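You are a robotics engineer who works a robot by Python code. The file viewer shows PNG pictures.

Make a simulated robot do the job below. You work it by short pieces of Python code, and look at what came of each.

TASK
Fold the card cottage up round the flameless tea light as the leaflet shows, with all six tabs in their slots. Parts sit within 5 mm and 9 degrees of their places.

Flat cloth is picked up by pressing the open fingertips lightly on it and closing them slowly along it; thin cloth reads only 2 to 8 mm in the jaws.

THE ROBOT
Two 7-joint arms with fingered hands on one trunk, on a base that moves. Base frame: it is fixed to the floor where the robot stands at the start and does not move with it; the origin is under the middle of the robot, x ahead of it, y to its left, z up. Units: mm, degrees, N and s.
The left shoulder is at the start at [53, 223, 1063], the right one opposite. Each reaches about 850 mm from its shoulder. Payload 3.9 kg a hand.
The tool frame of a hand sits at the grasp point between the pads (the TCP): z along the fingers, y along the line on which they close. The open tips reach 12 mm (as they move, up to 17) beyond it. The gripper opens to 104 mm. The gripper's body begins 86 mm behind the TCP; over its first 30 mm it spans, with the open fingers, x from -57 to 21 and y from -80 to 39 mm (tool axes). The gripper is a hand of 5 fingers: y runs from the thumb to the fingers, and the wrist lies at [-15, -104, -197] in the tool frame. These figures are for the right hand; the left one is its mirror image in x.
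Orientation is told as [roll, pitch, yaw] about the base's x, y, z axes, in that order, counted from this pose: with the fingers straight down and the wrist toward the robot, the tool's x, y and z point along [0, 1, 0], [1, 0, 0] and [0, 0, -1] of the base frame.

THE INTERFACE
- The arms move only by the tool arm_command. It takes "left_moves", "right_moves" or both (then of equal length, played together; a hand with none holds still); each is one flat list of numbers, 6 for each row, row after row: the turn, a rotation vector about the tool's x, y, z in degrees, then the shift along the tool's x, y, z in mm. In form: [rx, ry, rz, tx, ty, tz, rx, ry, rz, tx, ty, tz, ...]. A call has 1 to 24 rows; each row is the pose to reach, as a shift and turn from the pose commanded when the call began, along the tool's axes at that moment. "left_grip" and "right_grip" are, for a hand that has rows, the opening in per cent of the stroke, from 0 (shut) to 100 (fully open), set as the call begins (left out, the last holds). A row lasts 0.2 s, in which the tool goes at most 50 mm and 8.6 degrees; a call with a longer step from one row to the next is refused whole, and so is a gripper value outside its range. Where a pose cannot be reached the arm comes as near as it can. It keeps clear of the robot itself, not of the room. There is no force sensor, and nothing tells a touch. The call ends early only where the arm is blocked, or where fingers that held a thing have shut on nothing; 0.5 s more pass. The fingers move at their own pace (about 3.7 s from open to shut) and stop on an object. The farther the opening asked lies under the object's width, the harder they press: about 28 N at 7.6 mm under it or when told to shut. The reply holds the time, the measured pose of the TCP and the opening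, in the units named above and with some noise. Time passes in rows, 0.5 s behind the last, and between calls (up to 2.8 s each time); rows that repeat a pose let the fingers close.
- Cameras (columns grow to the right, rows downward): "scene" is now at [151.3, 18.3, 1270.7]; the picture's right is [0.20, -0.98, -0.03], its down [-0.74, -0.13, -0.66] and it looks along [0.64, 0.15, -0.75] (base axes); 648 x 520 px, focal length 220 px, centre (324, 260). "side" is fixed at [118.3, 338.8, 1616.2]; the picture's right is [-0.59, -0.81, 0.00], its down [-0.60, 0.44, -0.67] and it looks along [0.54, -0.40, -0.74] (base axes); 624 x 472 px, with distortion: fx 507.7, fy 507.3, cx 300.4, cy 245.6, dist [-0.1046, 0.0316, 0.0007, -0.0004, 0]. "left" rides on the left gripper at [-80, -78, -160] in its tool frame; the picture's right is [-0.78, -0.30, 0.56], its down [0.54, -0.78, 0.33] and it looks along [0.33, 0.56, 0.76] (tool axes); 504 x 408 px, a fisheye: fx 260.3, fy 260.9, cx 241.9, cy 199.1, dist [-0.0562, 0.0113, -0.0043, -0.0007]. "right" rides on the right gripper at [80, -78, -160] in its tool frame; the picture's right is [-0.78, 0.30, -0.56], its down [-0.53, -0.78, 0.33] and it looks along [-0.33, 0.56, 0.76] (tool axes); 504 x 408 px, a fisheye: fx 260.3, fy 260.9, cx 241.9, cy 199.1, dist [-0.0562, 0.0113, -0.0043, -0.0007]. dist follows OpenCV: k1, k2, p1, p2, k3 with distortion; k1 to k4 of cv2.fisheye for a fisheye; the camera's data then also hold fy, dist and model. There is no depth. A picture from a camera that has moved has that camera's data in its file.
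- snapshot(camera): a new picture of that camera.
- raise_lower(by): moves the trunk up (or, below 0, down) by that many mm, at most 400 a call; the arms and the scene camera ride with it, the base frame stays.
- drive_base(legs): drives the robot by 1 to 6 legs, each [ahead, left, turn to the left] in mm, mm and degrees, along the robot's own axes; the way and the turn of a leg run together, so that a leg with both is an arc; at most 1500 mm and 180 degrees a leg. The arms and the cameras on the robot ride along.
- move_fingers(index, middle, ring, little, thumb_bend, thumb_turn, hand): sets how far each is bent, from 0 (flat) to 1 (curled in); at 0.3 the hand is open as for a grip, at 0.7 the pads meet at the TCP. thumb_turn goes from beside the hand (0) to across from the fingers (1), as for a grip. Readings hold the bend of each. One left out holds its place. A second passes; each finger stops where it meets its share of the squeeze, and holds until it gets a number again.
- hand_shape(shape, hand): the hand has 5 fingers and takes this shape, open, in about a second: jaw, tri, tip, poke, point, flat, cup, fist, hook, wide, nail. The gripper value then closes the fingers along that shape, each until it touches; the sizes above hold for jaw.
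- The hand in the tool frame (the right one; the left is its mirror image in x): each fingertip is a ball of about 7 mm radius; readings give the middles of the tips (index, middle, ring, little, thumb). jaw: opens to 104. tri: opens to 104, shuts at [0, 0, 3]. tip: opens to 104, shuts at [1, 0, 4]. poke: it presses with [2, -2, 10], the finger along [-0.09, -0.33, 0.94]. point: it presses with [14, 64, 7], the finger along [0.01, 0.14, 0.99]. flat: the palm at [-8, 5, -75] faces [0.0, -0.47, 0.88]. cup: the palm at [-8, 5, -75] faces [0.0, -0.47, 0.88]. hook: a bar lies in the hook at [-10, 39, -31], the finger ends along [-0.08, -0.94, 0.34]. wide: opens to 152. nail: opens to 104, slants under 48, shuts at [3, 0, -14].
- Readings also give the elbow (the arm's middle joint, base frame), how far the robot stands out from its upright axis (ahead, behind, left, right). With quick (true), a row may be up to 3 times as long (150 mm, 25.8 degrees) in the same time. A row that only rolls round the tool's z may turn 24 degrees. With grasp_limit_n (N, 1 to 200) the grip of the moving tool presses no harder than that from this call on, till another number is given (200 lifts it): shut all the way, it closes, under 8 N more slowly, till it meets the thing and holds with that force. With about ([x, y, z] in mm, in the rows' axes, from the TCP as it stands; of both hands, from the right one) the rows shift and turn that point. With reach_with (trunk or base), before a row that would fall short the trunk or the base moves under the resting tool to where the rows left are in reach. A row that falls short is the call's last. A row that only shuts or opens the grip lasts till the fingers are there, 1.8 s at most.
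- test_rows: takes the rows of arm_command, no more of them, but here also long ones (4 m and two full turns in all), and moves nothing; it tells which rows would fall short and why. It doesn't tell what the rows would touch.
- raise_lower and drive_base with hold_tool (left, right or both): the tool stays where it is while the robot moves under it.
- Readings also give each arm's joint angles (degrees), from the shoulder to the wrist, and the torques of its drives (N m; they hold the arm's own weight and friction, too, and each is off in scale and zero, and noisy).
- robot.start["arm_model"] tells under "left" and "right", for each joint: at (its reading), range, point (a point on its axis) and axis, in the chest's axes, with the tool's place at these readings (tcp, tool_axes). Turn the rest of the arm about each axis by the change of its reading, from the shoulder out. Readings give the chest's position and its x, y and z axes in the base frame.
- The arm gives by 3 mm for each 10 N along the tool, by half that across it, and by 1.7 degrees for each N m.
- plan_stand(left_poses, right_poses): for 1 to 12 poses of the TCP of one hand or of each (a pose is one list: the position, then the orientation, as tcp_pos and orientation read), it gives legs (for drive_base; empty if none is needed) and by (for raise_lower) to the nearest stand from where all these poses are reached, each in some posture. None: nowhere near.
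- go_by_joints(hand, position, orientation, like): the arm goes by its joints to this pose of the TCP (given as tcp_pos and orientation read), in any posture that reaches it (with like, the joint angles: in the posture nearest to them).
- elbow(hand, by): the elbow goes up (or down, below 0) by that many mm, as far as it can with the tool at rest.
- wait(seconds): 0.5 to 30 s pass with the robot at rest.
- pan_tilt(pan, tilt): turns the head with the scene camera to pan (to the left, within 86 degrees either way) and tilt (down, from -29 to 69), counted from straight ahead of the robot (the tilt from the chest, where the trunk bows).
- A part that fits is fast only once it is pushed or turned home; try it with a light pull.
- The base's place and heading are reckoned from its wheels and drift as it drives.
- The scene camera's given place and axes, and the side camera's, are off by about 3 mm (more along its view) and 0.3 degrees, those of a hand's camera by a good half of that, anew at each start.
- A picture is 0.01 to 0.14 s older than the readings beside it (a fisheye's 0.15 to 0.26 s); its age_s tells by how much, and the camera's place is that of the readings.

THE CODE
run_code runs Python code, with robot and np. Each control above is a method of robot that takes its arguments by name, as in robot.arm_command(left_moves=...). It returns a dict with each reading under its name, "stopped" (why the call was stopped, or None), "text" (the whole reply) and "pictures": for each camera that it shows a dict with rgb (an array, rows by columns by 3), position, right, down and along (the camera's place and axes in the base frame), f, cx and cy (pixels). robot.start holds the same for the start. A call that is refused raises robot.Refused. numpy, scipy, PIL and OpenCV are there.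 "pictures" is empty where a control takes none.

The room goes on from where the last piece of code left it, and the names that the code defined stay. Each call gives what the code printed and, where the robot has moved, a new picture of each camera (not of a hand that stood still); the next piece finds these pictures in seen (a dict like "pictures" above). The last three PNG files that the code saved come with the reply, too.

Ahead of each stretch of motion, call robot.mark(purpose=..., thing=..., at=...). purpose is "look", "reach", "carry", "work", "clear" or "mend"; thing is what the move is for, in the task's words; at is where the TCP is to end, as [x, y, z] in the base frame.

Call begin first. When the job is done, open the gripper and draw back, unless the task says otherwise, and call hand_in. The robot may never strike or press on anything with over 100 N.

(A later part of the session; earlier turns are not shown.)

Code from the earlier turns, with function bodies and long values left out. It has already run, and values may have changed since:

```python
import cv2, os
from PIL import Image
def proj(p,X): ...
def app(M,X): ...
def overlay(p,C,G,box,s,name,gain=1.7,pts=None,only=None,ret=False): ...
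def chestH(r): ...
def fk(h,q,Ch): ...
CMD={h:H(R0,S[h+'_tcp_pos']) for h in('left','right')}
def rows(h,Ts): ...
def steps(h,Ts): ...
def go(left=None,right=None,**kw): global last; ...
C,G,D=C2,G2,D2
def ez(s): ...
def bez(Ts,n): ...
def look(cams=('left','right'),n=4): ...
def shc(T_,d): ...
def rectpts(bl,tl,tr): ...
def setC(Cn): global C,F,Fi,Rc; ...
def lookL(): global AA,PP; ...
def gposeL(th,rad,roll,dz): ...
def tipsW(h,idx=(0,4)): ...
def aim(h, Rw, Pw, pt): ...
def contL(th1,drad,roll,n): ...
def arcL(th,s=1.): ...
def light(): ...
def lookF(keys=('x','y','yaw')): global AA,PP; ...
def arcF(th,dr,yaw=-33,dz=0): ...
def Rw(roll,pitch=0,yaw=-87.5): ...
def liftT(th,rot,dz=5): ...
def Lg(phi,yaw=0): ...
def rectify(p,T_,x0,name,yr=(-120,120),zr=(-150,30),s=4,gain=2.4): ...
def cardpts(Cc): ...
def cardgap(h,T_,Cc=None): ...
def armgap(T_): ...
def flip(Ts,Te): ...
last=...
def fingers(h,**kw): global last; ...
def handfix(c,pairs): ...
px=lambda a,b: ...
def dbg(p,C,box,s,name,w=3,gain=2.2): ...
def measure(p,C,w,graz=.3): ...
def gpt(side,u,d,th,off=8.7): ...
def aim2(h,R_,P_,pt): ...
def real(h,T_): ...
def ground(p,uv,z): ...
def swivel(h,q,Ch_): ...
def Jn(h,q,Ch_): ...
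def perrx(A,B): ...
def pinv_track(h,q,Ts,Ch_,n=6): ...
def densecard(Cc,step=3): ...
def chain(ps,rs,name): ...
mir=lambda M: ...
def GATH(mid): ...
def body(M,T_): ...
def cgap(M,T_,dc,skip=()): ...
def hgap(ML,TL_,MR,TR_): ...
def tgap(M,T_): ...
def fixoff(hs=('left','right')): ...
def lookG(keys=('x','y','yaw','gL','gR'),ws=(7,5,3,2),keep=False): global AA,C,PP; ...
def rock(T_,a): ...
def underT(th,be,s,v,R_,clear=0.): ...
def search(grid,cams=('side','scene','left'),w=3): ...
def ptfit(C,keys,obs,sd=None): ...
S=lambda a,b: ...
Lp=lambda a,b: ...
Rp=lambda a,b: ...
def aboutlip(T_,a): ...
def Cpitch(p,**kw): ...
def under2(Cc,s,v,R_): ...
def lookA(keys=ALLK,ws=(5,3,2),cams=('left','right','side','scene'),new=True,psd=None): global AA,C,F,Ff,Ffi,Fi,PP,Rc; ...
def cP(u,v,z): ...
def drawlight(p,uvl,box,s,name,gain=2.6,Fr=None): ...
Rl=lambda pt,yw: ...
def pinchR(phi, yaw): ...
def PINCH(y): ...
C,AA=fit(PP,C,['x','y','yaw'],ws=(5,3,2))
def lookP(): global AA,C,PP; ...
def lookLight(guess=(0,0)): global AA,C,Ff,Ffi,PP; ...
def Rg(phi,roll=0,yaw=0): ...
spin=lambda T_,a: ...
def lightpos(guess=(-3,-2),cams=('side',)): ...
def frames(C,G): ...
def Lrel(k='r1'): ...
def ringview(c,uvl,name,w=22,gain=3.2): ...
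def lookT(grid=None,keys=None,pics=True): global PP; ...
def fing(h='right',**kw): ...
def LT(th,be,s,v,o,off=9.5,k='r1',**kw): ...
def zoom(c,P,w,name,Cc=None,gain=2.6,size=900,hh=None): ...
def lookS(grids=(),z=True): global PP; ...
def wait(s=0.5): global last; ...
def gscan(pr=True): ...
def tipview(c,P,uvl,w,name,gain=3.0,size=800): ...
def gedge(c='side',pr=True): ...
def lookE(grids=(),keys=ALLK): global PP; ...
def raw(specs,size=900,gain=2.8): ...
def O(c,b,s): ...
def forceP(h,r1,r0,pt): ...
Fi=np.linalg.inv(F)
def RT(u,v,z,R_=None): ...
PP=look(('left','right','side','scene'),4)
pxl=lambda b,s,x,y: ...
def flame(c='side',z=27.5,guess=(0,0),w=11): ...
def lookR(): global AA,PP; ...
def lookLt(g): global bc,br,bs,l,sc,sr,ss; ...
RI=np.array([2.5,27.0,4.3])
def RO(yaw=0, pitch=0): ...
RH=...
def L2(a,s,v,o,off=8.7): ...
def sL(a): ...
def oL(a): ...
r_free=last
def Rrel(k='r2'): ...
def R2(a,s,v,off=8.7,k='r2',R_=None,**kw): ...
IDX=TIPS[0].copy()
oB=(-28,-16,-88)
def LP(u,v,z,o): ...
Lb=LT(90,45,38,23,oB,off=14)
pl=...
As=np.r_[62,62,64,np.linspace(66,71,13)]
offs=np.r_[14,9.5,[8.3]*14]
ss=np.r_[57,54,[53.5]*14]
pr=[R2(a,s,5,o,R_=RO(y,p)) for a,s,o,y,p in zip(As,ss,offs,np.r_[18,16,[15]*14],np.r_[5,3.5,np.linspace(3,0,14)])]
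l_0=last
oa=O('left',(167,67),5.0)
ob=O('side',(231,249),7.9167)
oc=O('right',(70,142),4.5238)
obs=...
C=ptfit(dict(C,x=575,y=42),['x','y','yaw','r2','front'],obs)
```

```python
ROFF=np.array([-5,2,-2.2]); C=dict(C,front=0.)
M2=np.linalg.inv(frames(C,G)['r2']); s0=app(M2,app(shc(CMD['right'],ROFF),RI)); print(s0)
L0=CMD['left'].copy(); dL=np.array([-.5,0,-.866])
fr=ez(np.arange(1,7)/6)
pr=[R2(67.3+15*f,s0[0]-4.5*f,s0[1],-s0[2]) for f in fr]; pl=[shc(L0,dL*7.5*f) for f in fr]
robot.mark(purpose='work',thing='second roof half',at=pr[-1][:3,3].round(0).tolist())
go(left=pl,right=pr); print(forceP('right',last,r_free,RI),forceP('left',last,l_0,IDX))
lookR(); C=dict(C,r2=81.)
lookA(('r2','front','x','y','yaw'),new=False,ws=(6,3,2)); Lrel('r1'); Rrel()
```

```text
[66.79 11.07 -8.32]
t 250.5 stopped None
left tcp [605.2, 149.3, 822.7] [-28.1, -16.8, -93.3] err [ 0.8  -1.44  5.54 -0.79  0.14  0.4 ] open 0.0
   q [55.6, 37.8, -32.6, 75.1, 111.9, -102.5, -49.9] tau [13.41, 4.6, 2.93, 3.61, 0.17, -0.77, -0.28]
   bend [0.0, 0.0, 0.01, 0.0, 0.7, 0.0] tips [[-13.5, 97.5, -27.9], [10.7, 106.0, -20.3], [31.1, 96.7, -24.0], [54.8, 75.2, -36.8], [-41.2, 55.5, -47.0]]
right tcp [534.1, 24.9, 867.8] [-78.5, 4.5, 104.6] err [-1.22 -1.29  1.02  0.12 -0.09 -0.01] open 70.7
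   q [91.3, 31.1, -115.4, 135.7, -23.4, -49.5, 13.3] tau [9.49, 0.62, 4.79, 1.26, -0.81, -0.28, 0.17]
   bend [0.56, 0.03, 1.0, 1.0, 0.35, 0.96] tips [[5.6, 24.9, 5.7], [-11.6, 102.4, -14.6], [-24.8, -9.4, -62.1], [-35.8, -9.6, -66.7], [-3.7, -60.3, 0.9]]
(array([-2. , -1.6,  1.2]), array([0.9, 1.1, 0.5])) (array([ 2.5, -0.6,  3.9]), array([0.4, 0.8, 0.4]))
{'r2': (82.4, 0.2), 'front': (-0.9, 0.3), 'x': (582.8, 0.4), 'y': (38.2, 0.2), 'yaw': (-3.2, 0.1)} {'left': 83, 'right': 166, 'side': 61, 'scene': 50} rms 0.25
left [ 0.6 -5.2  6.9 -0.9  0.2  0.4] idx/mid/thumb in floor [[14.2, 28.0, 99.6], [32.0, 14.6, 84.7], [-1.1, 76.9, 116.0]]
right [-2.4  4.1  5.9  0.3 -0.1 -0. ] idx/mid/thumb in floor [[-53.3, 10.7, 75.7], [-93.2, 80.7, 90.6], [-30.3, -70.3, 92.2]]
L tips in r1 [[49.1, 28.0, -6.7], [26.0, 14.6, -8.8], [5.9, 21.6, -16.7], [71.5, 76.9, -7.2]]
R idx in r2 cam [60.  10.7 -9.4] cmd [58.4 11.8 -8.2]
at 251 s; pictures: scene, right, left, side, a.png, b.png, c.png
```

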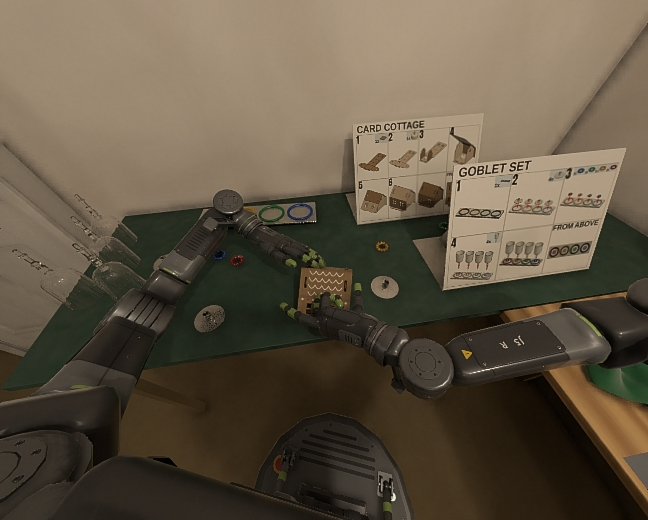

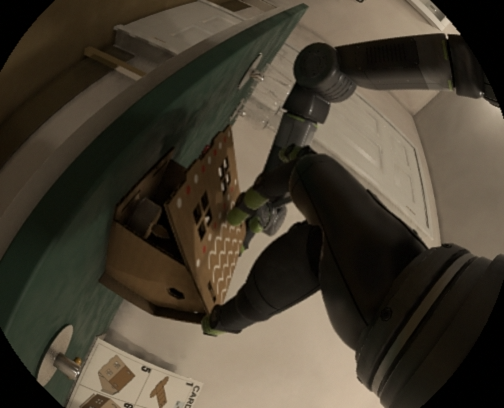

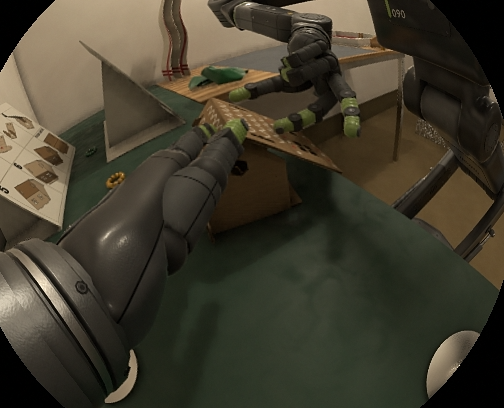

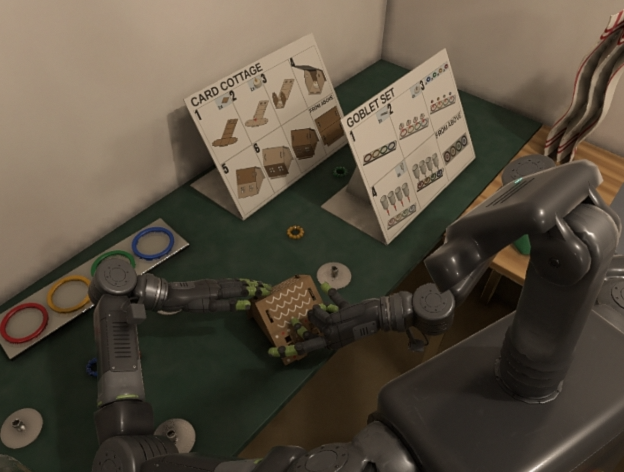

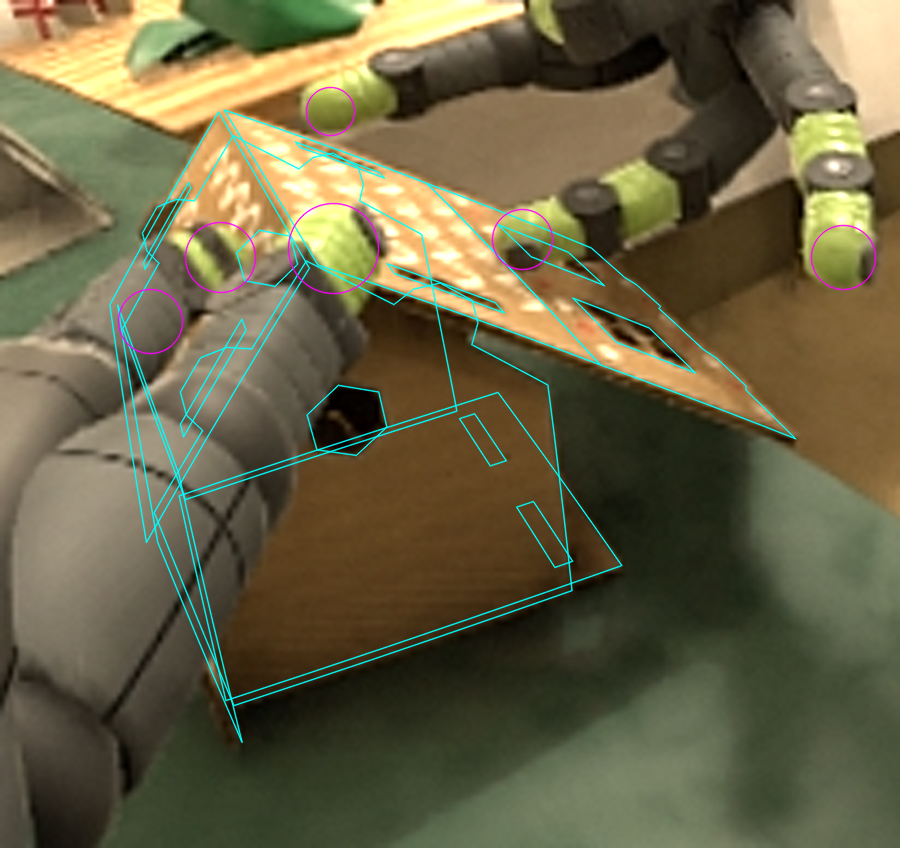

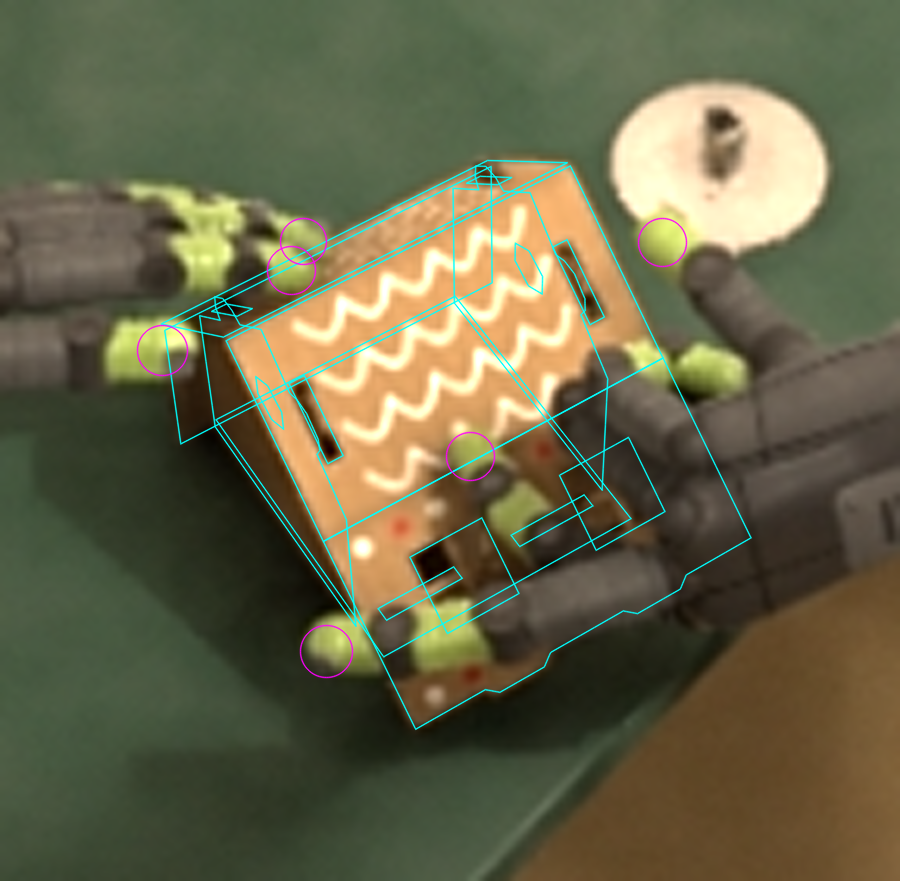

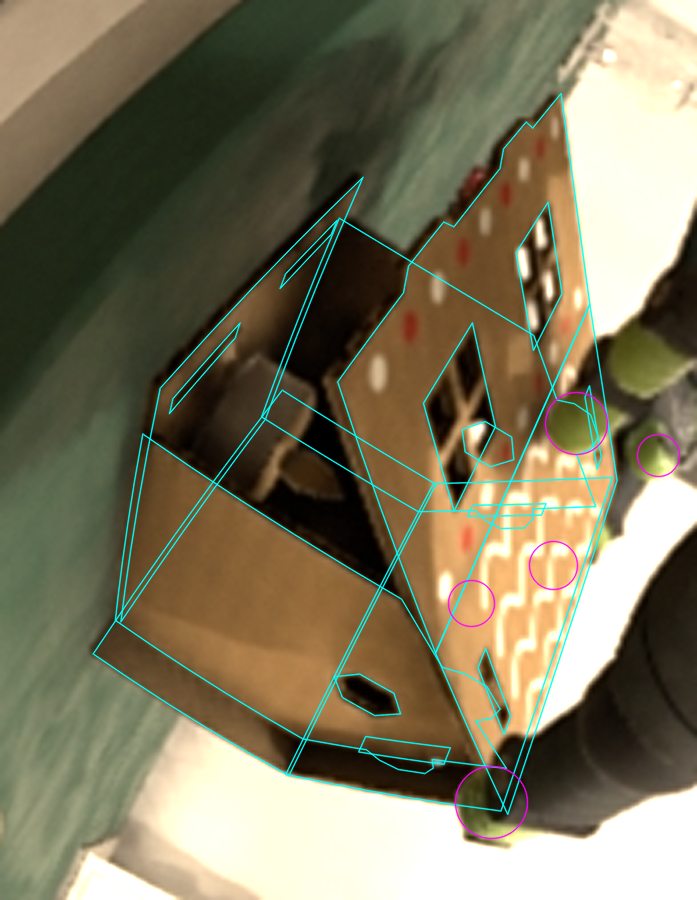

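```python
PP82=dict(PP); AA82=dict(AA); C82=dict(C)
L0=CMD['left'].copy(); R0_=CMD['right'].copy(); p0=app(Fi,app(shc(R0_,ROFF),RI))
fr=ez(np.arange(1,7)/6)
pr=[RT(*(p0+f*np.array([7.5,1.5,-11.5])),RO(15-3*f,0)) for f in fr]; pl=[shc(L0,dL*5.5*f+np.array([0,-1.5,0])*f) for f in fr]
robot.mark(purpose='work',thing='second roof half onto the gable tabs',at=pr[-1][:3,3].round(0).tolist())
go(left=pl,right=pr); print(forceP('right',last,r_free,RI),forceP('left',last,l_0,IDX))
lookR(); C=dict(C,r2=87.)
lookA(('r2','front','x','y','yaw'),new=False,ws=(7,5,3,2)); Lrel('r1'); Rrel()
```

```text
t 252.2 stopped None
left tcp [603.2, 146.9, 822.8] [-28.2, -18.1, -92.8] err [ 1.63 -2.49 10.4  -2.09  0.31  0.87] open 0.0
   q [54.8, 37.8, -32.1, 75.2, 112.5, -101.8, -50.2] tau [10.59, 4.86, 0.4, 4.28, -0.91, -1.46, -0.33]
   bend [0.0, 0.0, 0.01, 0.0, 0.7, 0.0] tips [[-12.3, 97.1, -26.3], [10.0, 106.2, -20.0], [31.1, 96.7, -24.0], [54.8, 75.2, -36.8], [-41.2, 55.5, -47.0]]
right tcp [540.0, 28.0, 858.8] [-78.9, 3.9, 102.1] err [-1.49  0.86  3.52  0.79 -0.37  0.52] open 67.3
   q [88.6, 29.6, -115.0, 134.1, -24.7, -52.5, 13.2] tau [7.22, 2.14, 2.64, -1.07, 0.21, -0.58, 0.32]
   bend [0.58, 0.03, 1.0, 1.0, 0.35, 0.96] tips [[4.3, 19.9, 5.8], [-11.6, 102.4, -14.6], [-24.8, -9.4, -62.1], [-35.8, -9.6, -66.7], [-3.7, -60.3, 0.9]]
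(array([-5.4, -1.9,  7.2]), array([0.9, 1. , 0.5])) (array([5.4, 1.3, 9.4]), array([0.4, 0.8, 0.3]))
{'r2': (90.2, 0.3), 'front': (-21.8, 0.6), 'x': (585.0, 0.4), 'y': (37.8, 0.3), 'yaw': (-3.2, 0.1)} {'left': 50, 'right': 87, 'side': 64, 'scene': 52} rms 0.32
left [ 4.  -5.4 11.2 -2.2  0.3  0.9] idx/mid/thumb in floor [[13.7, 27.9, 99.0], [30.5, 14.4, 86.5], [-2.4, 77.3, 116.2]]
right [-2.2  4.2  8.9  0.7 -0.5  0.3] idx/mid/thumb in floor [[-46.7, 8.0, 68.9], [-84.8, 84.3, 82.6], [-29.2, -69.5, 83.3]]
L tips in r1 [[49.0, 27.9, -5.8], [28.3, 14.4, -9.1], [7.5, 21.6, -17.2], [72.6, 77.3, -6.5]]
R idx in r2 cam [58.2  8.  -8. ] cmd [61.1 13.6 -4.2]
at 252 s; pictures: scene, right, side, a.png, b.png, c.png
```

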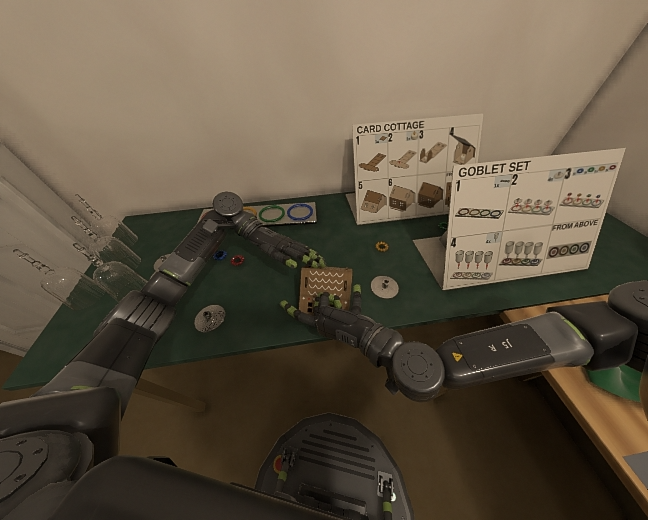

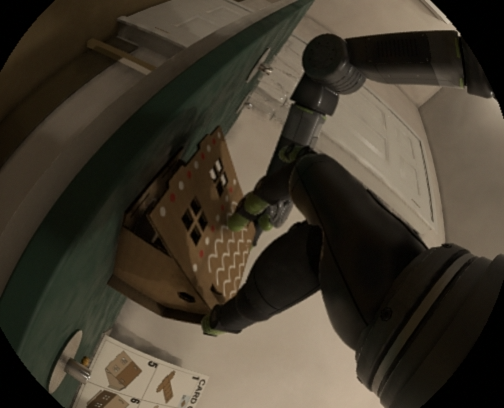

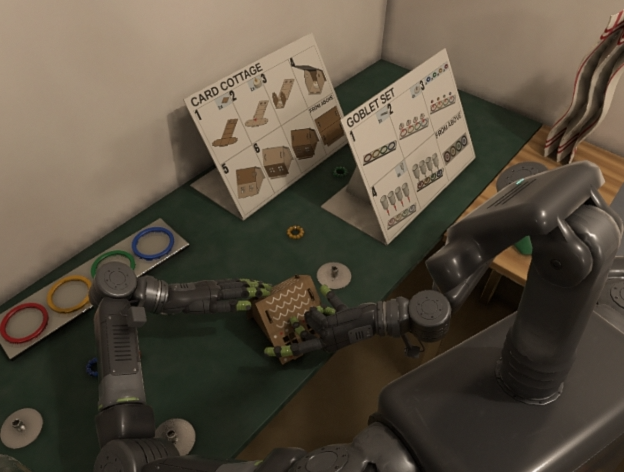

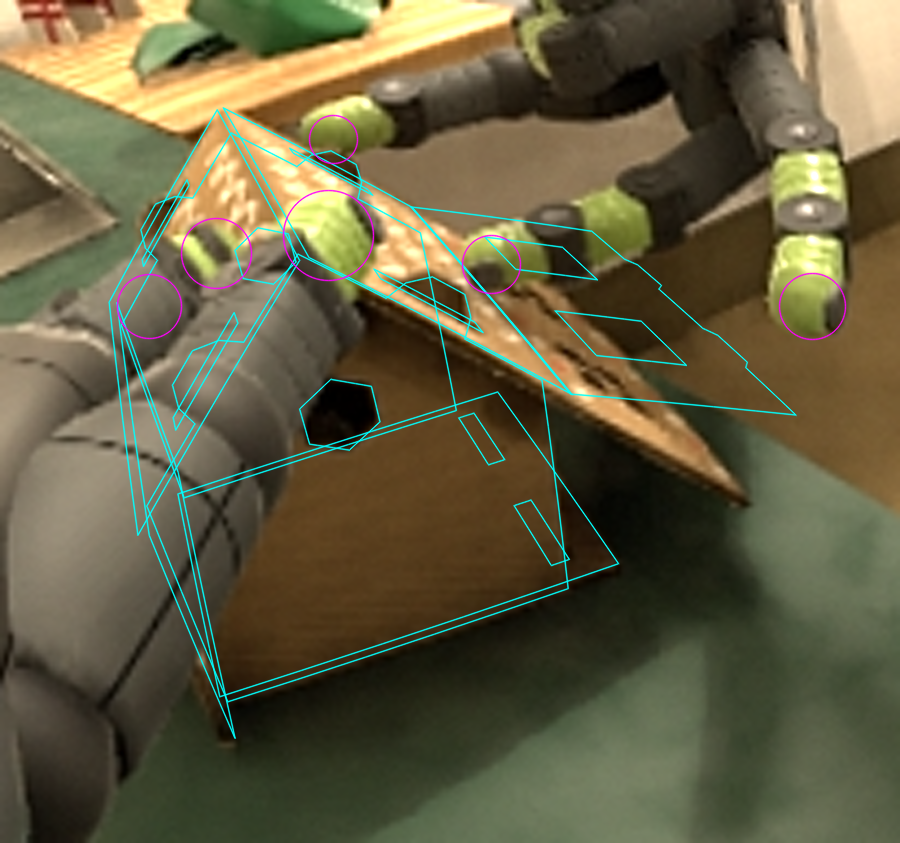

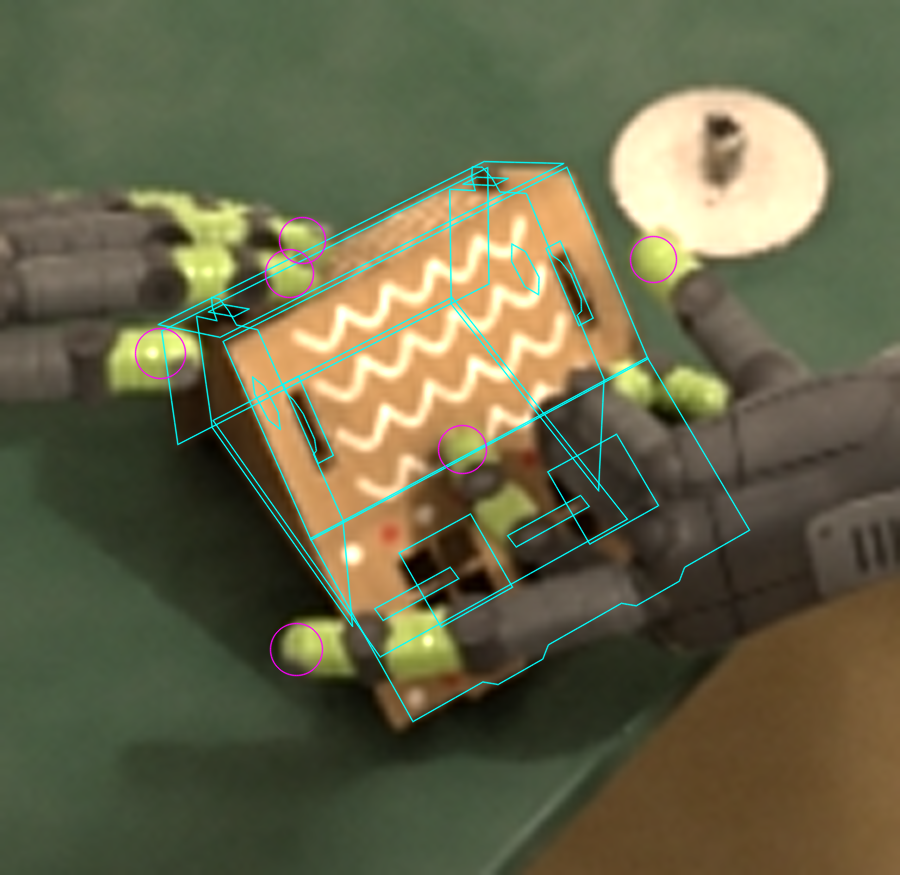

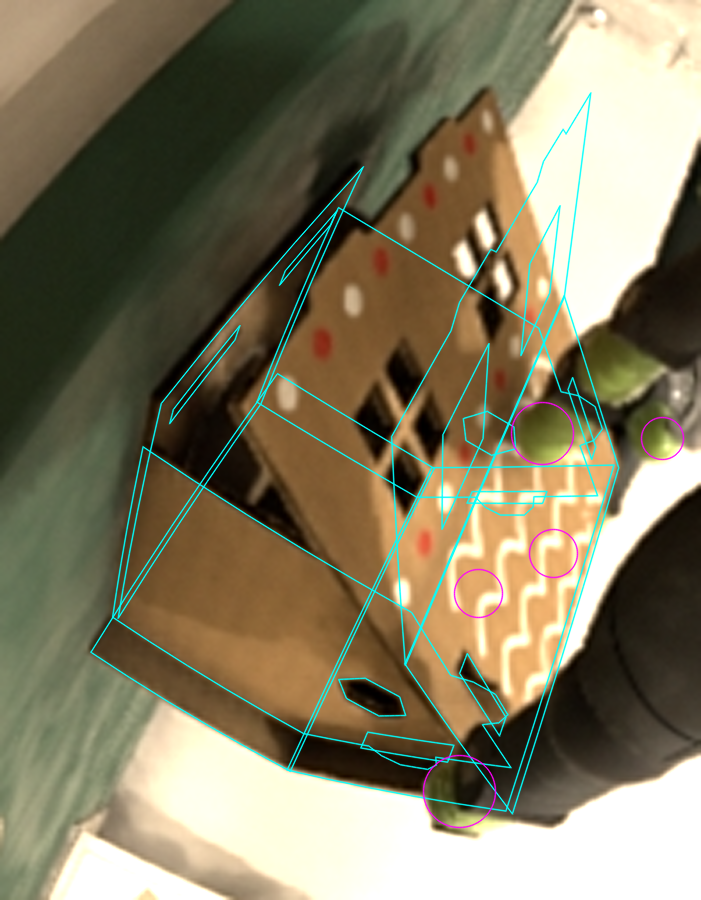

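```python
C=dict(C,r2=90.,front=0.,x=584.)
lookA(('r2','front','x','y','yaw'),new=False,ws=(3,2),psd={'front':2}); Lrel('r1'); Rrel()
raw([('left',[-15,30,75],55),('side',[-20,0,80],42),('right',[-30,-20,55],85)],size=950,gain=2.8)
```

```text
{'r2': (91.2, 0.3), 'front': (-0.3, 0.5), 'x': (582.2, 0.5), 'y': (38.3, 0.3), 'yaw': (-3.4, 0.1)} {'left': 39, 'right': 130, 'side': 68, 'scene': 51} rms 0.28
left [ 1.4 -5.1 11.  -2.2  0.3  0.9] idx/mid/thumb in floor [[13.9, 27.8, 98.7], [30.7, 14.3, 86.3], [-2.3, 77.1, 116.1]]
right [-3.8  4.9  9.3  0.7 -0.4  0.4] idx/mid/thumb in floor [[-45.5, 8.1, 69.4], [-84.1, 84.3, 83.1], [-27.7, -69.3, 83.7]]
L tips in r1 [[48.7, 27.8, -5.8], [28.1, 14.3, -9.0], [7.2, 21.5, -17.1], [72.4, 77.1, -6.5]]
R idx in r2 cam [56.9  8.1 -8.5] cmd [59.1 13.1 -3.3]
left (196, 90, 306, 200) 8.636363636363637
side (246, 262, 330, 346) 11.30952380952381
right (115, 161, 285, 331) 5.588235294117647
at 252 s; pictures: a.png, b.png, c.png
```

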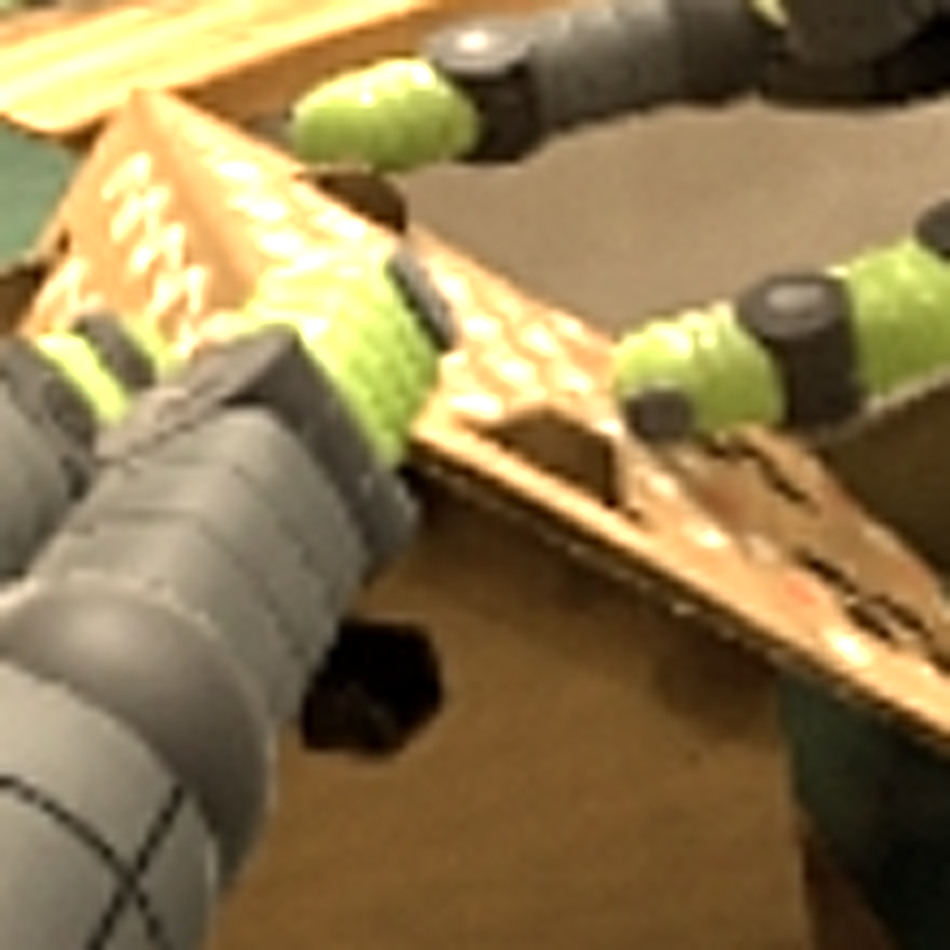

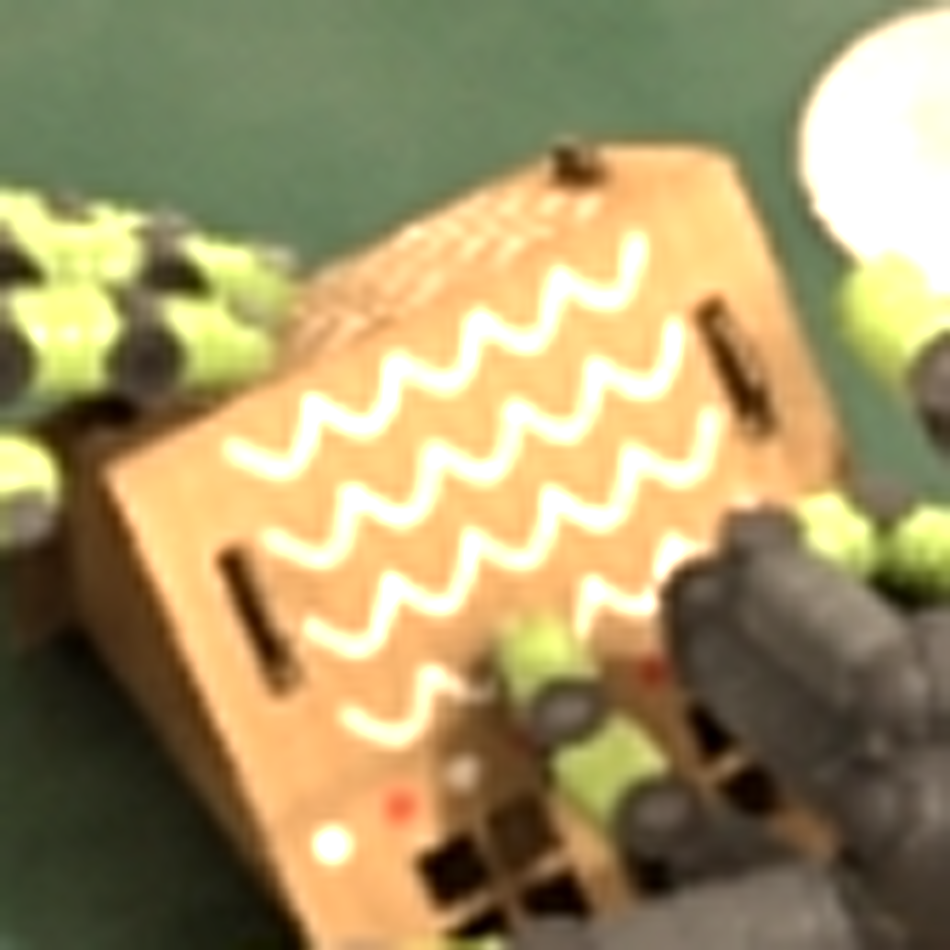

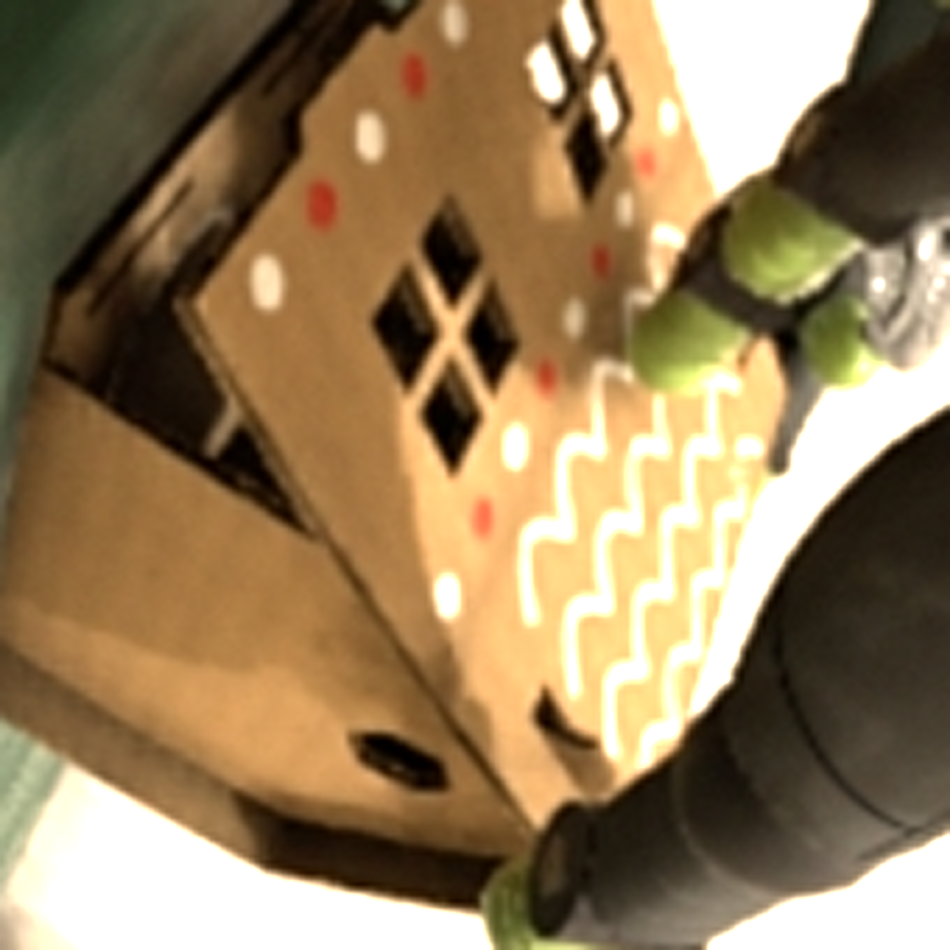

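```python
def lightview(p,Cc,uvl,w,name,gain=6,size=800,ctr=(0,0,20),gam=1):
    Fq=frames(Cc,G)['floor']; u=proj(p,app(Fq,ctr)); b=(int(u[0])-w,int(u[1])-w,int(u[0])+w,int(u[1])+w); s=size/2/w
    a=overlay(p,None,G,b,s,name,gain,ret=True); a2=overlay(p,Cc,G,b,s,name,gain,ret=True); t=np.linspace(0,2*np.pi,50)
    for z,r_ in((1.2,18.4),(18.2,18.4),(26,5),(38,.3)):
        for u_ in (proj(p,app(Fq,np.c_[uvl[0]+r_*np.cos(t),uvl[1]+r_*np.sin(t),np.full(50,z)]))-b[:2]+.5)*s-.5: cv2.circle(a2,(int(u_[0]),int(u_[1])),2,(255,0,255),-1)
    Image.fromarray(np.hstack([a,a2])).save(name); return b,s
lightview(AA82['right'],C82,(1,1),40,'a.png',gain=5)
Q=look(('right','left'),16)
lightview(dict(AA['right'],rgb=Q['right']['rgb']),C,(1,1),40,'b.png',gain=7)
lightview(dict(AA['left'],rgb=Q['left']['rgb']),C,(1,1),20,'c.png',gain=12,ctr=(0,0,35))
```

```text
at 252 s; pictures: a.png, b.png, c.png
```

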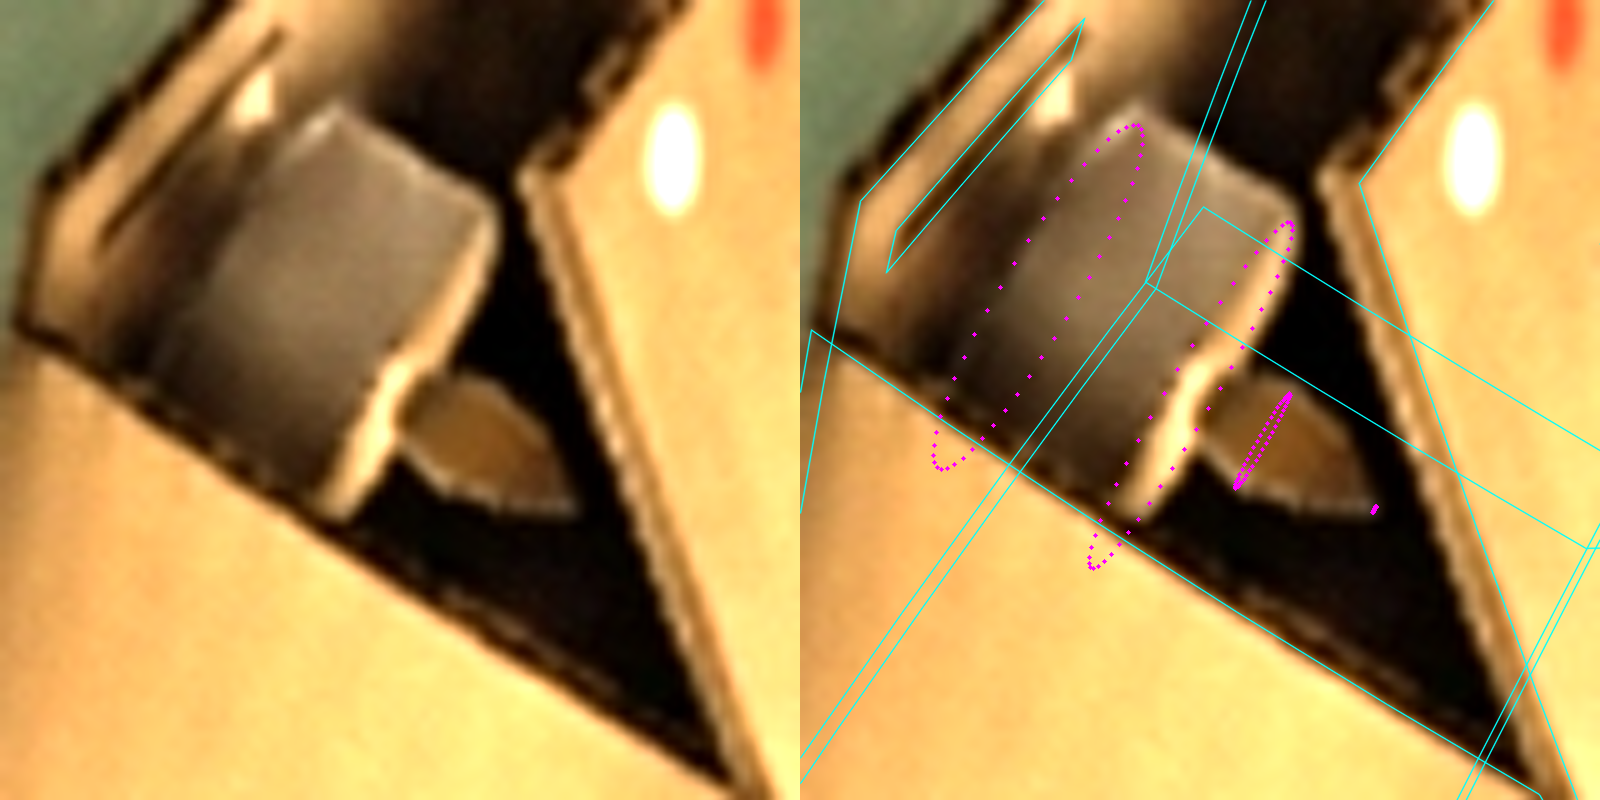

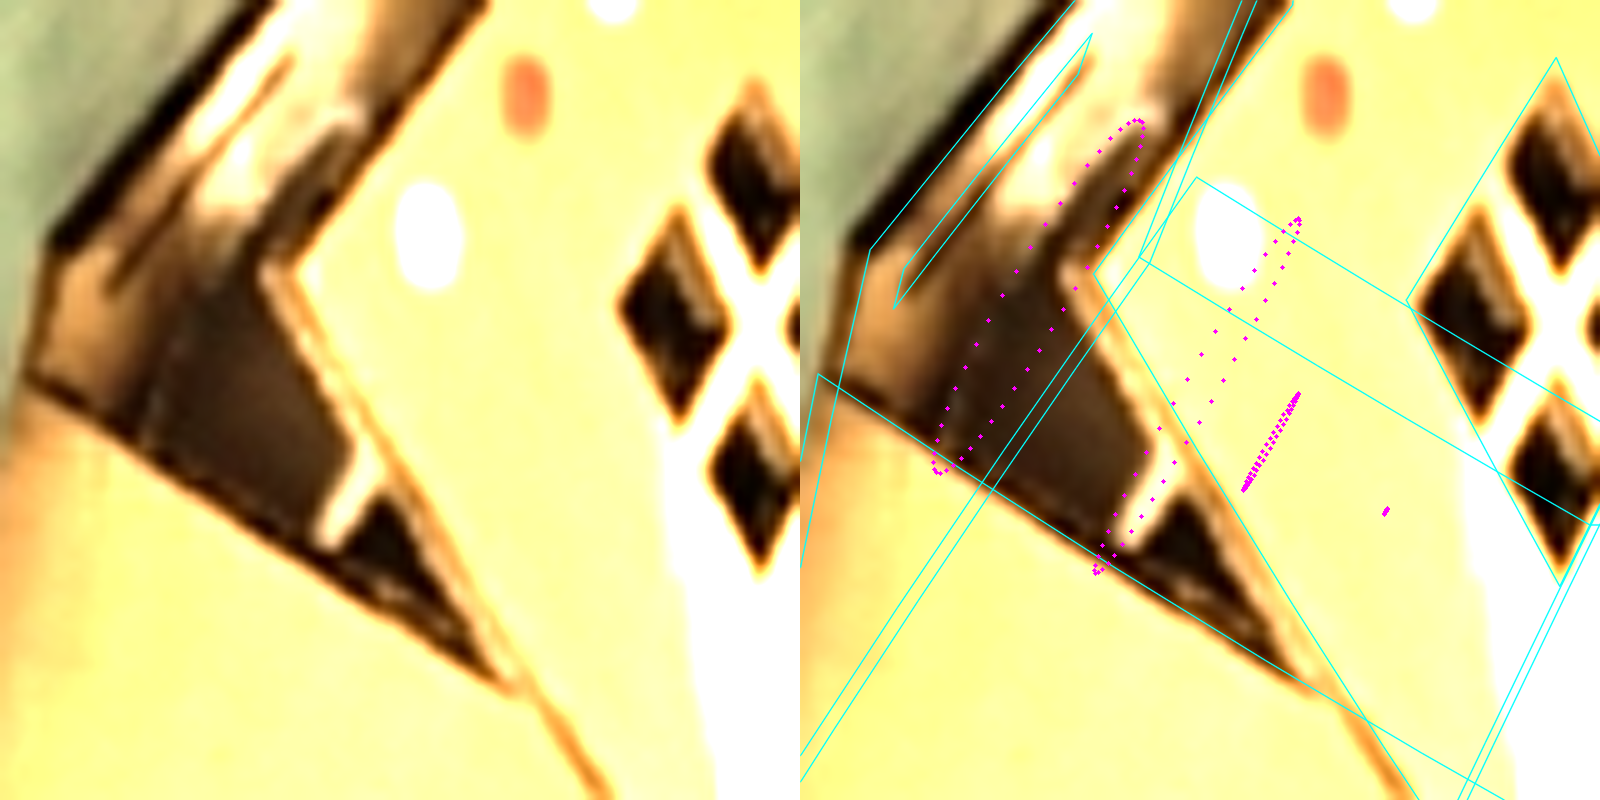

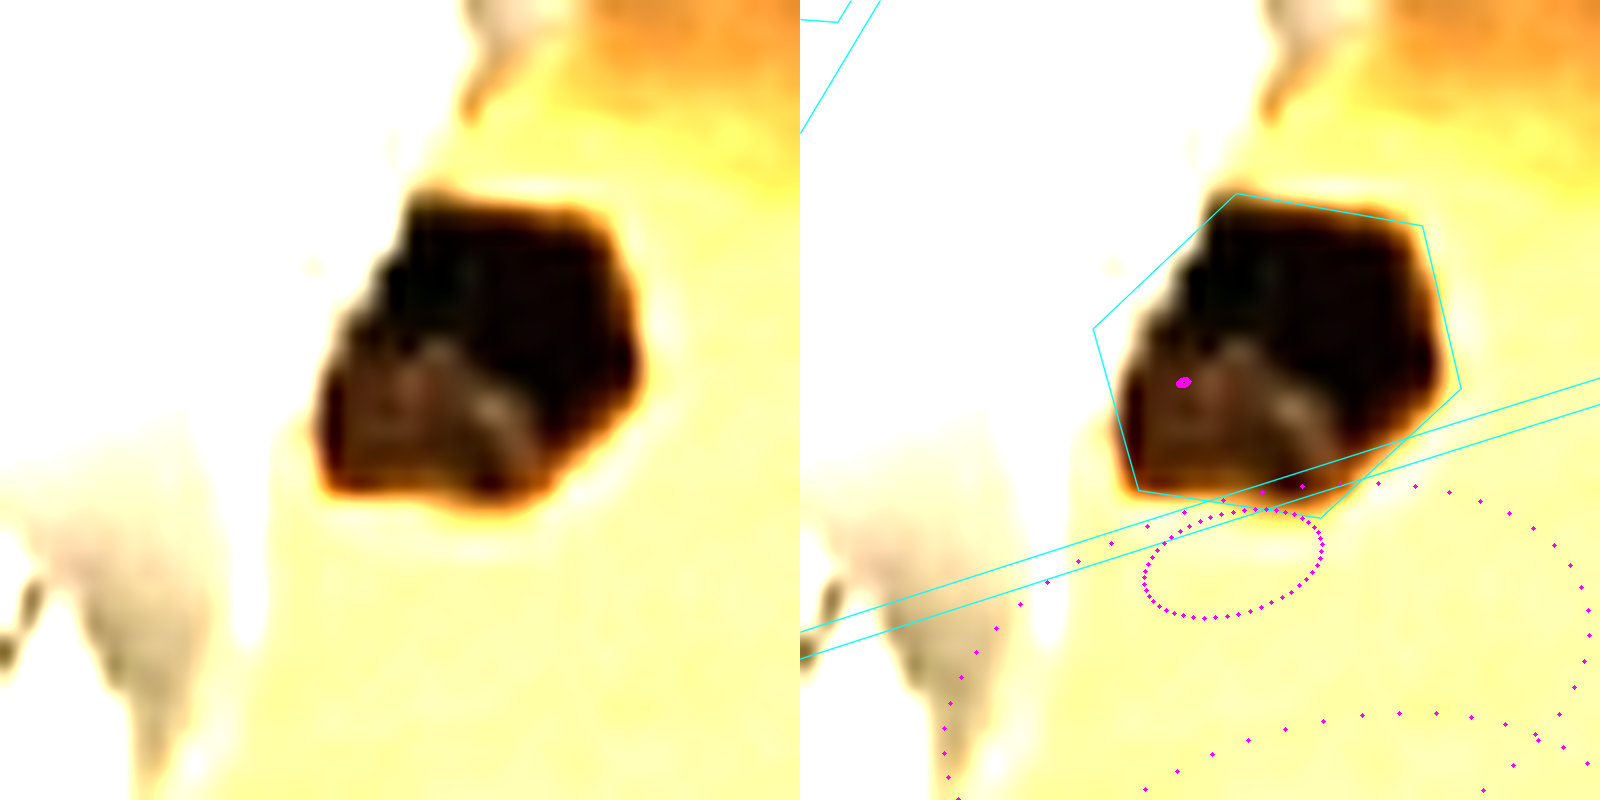

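```python
C=dict(C,r2=90.3,front=0.)
Rnow=CMD['right'].copy(); ROFF=np.array([-3.5,0,-1.]); p0=app(Fi,app(shc(Rnow,ROFF),RI)); print(p0)
def RF(f,s,v,off=8.5,R_=None): return R2(90.3,s,v,off,k='front',R_=R_,front=f)
Ro=RO(4,-13)
pr=[RT(*(p0+[-1.8,0,2.2])),RT(*(p0+[-5,0,5.5]))]
pr+=bez([pr[-1],RF(0,2,13,22,RO(11,-1)),RF(0,38,11,24,RO(5,-11)),RF(0,45,11,9,Ro)],6)+[RF(4,45,11,8.5,Ro),RF(10,45,11,8.5,Ro),RF(14,45,11,8.5,Ro)]
Lpress=CMD['left'].copy()
pl=[shc(Lpress,-dL*d) for d in(6,11.5,12,12,12,12,12,12,11.5,10.5,10)]
qs=pinv_track('right',last['right_joint angles'],pr,chestH(last))
for f,Tr,q in zip([0]*8+[4,10,14],pr,qs):
    dc=densecard(dict(C,front=f)); Tr_=shc(Tr,ROFF)
    print(app(Fi,app(Tr_,RI)).round(0),cgap(RH,Tr_,dc),cgap(RH,Tr_,dc,skip=('idx0','idx1')),tgap(RH,Tr_),q.round(0),fk('right',q,chestH(last))[1][3].round(0))
Tr_=shc(RF(45,45,11,3,Ro),ROFF); print(cgap(RH,Tr_,densecard(dict(C,front=45)),skip=('idx0','idx1')),tgap(RH,Tr_),app(Fi,app(Tr_,[80,-78,-160])))
print(robot.test_rows(left_moves=rows('left',pl),right_moves=rows('right',pr))['text'].split('\n')[0],steps('right',pr))
```

```text
[-46.81  13.12  63.24]
[-49.  13.  65.] (-1.7, 'idx0', 'r2') (4.9, 'thumb0', 'r2') (59, 'idx0', 110, 'thumb0') [  89.   29. -115.  133.  -23.  -53.   13.] [ 423. -395. 1006.]
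[-52.  13.  69.] (2.9, 'idx0', 'r2') (6.3, 'thumb0', 'r2') (62, 'idx0', 114, 'thumb0') [  89.   28. -115.  134.  -23.  -54.   12.] [ 423. -395. 1007.]
[-56.  13.  70.] (6.6, 'idx0', 'front') (8.9, 'thumb0', 'r2') (63, 'idx0', 117, 'thumb0') [  89.   28. -115.  135.  -21.  -56.   12.] [ 425. -392. 1008.]
[-65.  13.  66.] (10.3, 'idx0', 'front') (12.8, 'thumb0', 'r2') (59, 'idx0', 122, 'thumb0') [  89.   27. -115.  137.  -18.  -59.   12.] [ 429. -386. 1006.]
[-75.  12.  57.] (11.0, 'idx0', 'front') (15.4, 'thumb0', 'front') (50, 'idx0', 127, 'thumb0') [  88.   25. -114.  138.  -14.  -64.   12.] [ 433. -376. 1001.]
[-82.  11.  46.] (7.9, 'idx0', 'front') (14.9, 'thumb0', 'front') (39, 'idx0', 130, 'thumb0') [  87.   23. -113.  138.  -10.  -67.   13.] [ 436. -368.  995.]
[-83.  11.  38.] (2.9, 'idx0', 'front') (12.5, 'thumb0', 'front') (31, 'idx0', 130, 'thumb0') [  86.   23. -113.  138.   -9.  -68.   14.] [ 437. -365.  991.]
[-82.  11.  35.] (0.4, 'idx0', 'front') (11.3, 'thumb0', 'front') (28, 'idx0', 129, 'thumb0') [  86.   23. -113.  137.   -9.  -67.   14.] [ 436. -365.  990.]
[-80.  11.  32.] (-0.1, 'idx0', 'front') (10.5, 'thumb0', 'front') (25, 'idx0', 126, 'thumb0') [  86.   23. -113.  137.   -9.  -67.   14.] [ 436. -366.  988.]
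[-77.  11.  28.] (-0.1, 'idx0', 'front') (9.8, 'thumb0', 'front') (22, 'idx0', 123, 'thumb0') [  86.   23. -114.  136.  -10.  -66.   14.] [ 435. -367.  987.]
[-74.  11.  26.] (-0.1, 'idx0', 'front') (9.4, 'thumb0', 'front') (19, 'idx0', 121, 'thumb0') [  86.   23. -114.  135.  -10.  -65.   14.] [ 434. -367.  987.]
(6.8, 'thumb0', 'front') (8, 'idx0', 99, 'thumb0') [-212.27 -118.06   20.32]
every row is in reach (11, np.float64(14.0), np.float64(4.5))
at 252 s; pictures: scene, side
```

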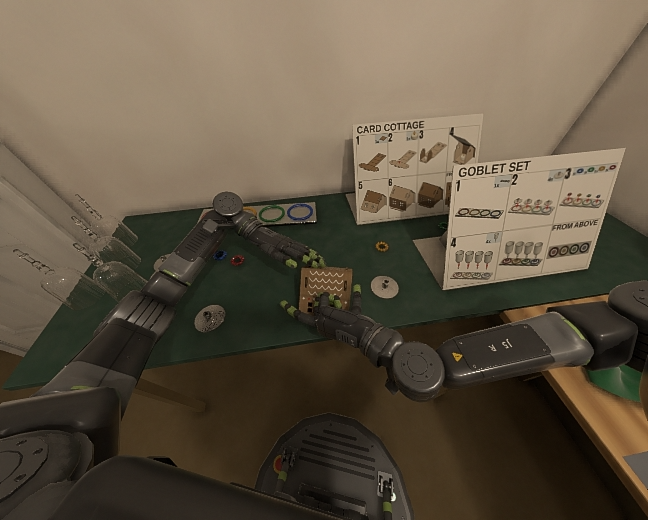

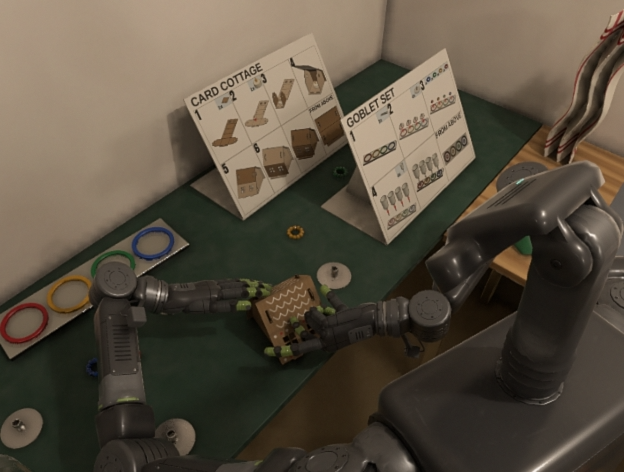

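```python
robot.mark(purpose='work',thing='front wall',at=pr[-1][:3,3].round(0).tolist())
go(left=pl,right=pr); print(forceP('right',last,r_free,RI),forceP('left',last,l_0,IDX))
lookR(); C=dict(C,front=12.)
lookA(('r2','front','x','y','yaw'),new=False,ws=(5,3,2),psd={'r2':1,'front':4}); Lrel('r1'); Rrel('front')
```

```text
t 254.9 stopped None
left tcp [605.3, 146.8, 824.0] [-27.9, -16.2, -93.8] err [-1.27 -2.3   2.94 -0.21 -0.08 -0.04] open 0.0
   q [56.2, 37.4, -32.9, 75.2, 111.4, -102.9, -49.3] tau [16.01, 5.06, 4.22, 4.26, 1.02, -0.11, -0.15]
   bend [0.0, 0.0, 0.01, 0.0, 0.7, 0.0] tips [[-11.5, 97.0, -25.8], [10.0, 106.2, -20.0], [31.1, 96.7, -24.0], [54.8, 75.2, -36.8], [-41.2, 55.5, -47.0]]
right tcp [512.0, 27.3, 819.6] [-65.7, 3.6, 94.4] err [ 0.6   0.61  1.04  0.23 -0.31 -0.15] open 67.1
   q [86.0, 23.1, -114.2, 136.4, -10.7, -66.1, 14.7] tau [8.88, 0.59, 4.13, 0.99, -0.68, -0.2, 0.17]
   bend [0.58, 0.03, 1.0, 1.0, 0.35, 0.96] tips [[5.9, 20.8, 5.4], [-11.6, 102.4, -14.6], [-24.8, -9.4, -62.1], [-35.8, -9.6, -66.7], [-3.7, -60.3, 0.9]]
(array([-2.6, -2. ,  2.8]), array([0.8, 0.8, 0.6])) (array([ 0.7,  0.2, -0. ]), array([0.4, 0.8, 0.4]))
{'r2': (91.1, 0.6), 'front': (18.3, 0.9), 'x': (578.6, 0.5), 'y': (36.6, 0.3), 'yaw': (-3.2, 0.1)} {'left': 40, 'right': 80, 'side': 91, 'scene': 79} rms 0.3
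left [-0.3 -2.7  4.4 -0.3  0.1 -0.1] idx/mid/thumb in floor [[19.7, 29.8, 97.3], [35.8, 16.5, 85.2], [4.0, 79.0, 117.0]]
right [ 0.5  4.   7.2  0.3 -0.3 -0.2] idx/mid/thumb in floor [[-68.5, 7.9, 28.8], [-90.2, 88.7, 47.9], [-58.2, -71.8, 44.5]]
L tips in r1 [[43.6, 29.8, -8.9], [23.7, 16.5, -11.9], [3.0, 23.6, -20.3], [68.7, 79.0, -11.6]]
R idx in front cam [38.7  7.9 -9.2] cmd [39.8 13.2 -7.4]
at 255 s; pictures: scene, right, side, a.png, b.png, c.png
```

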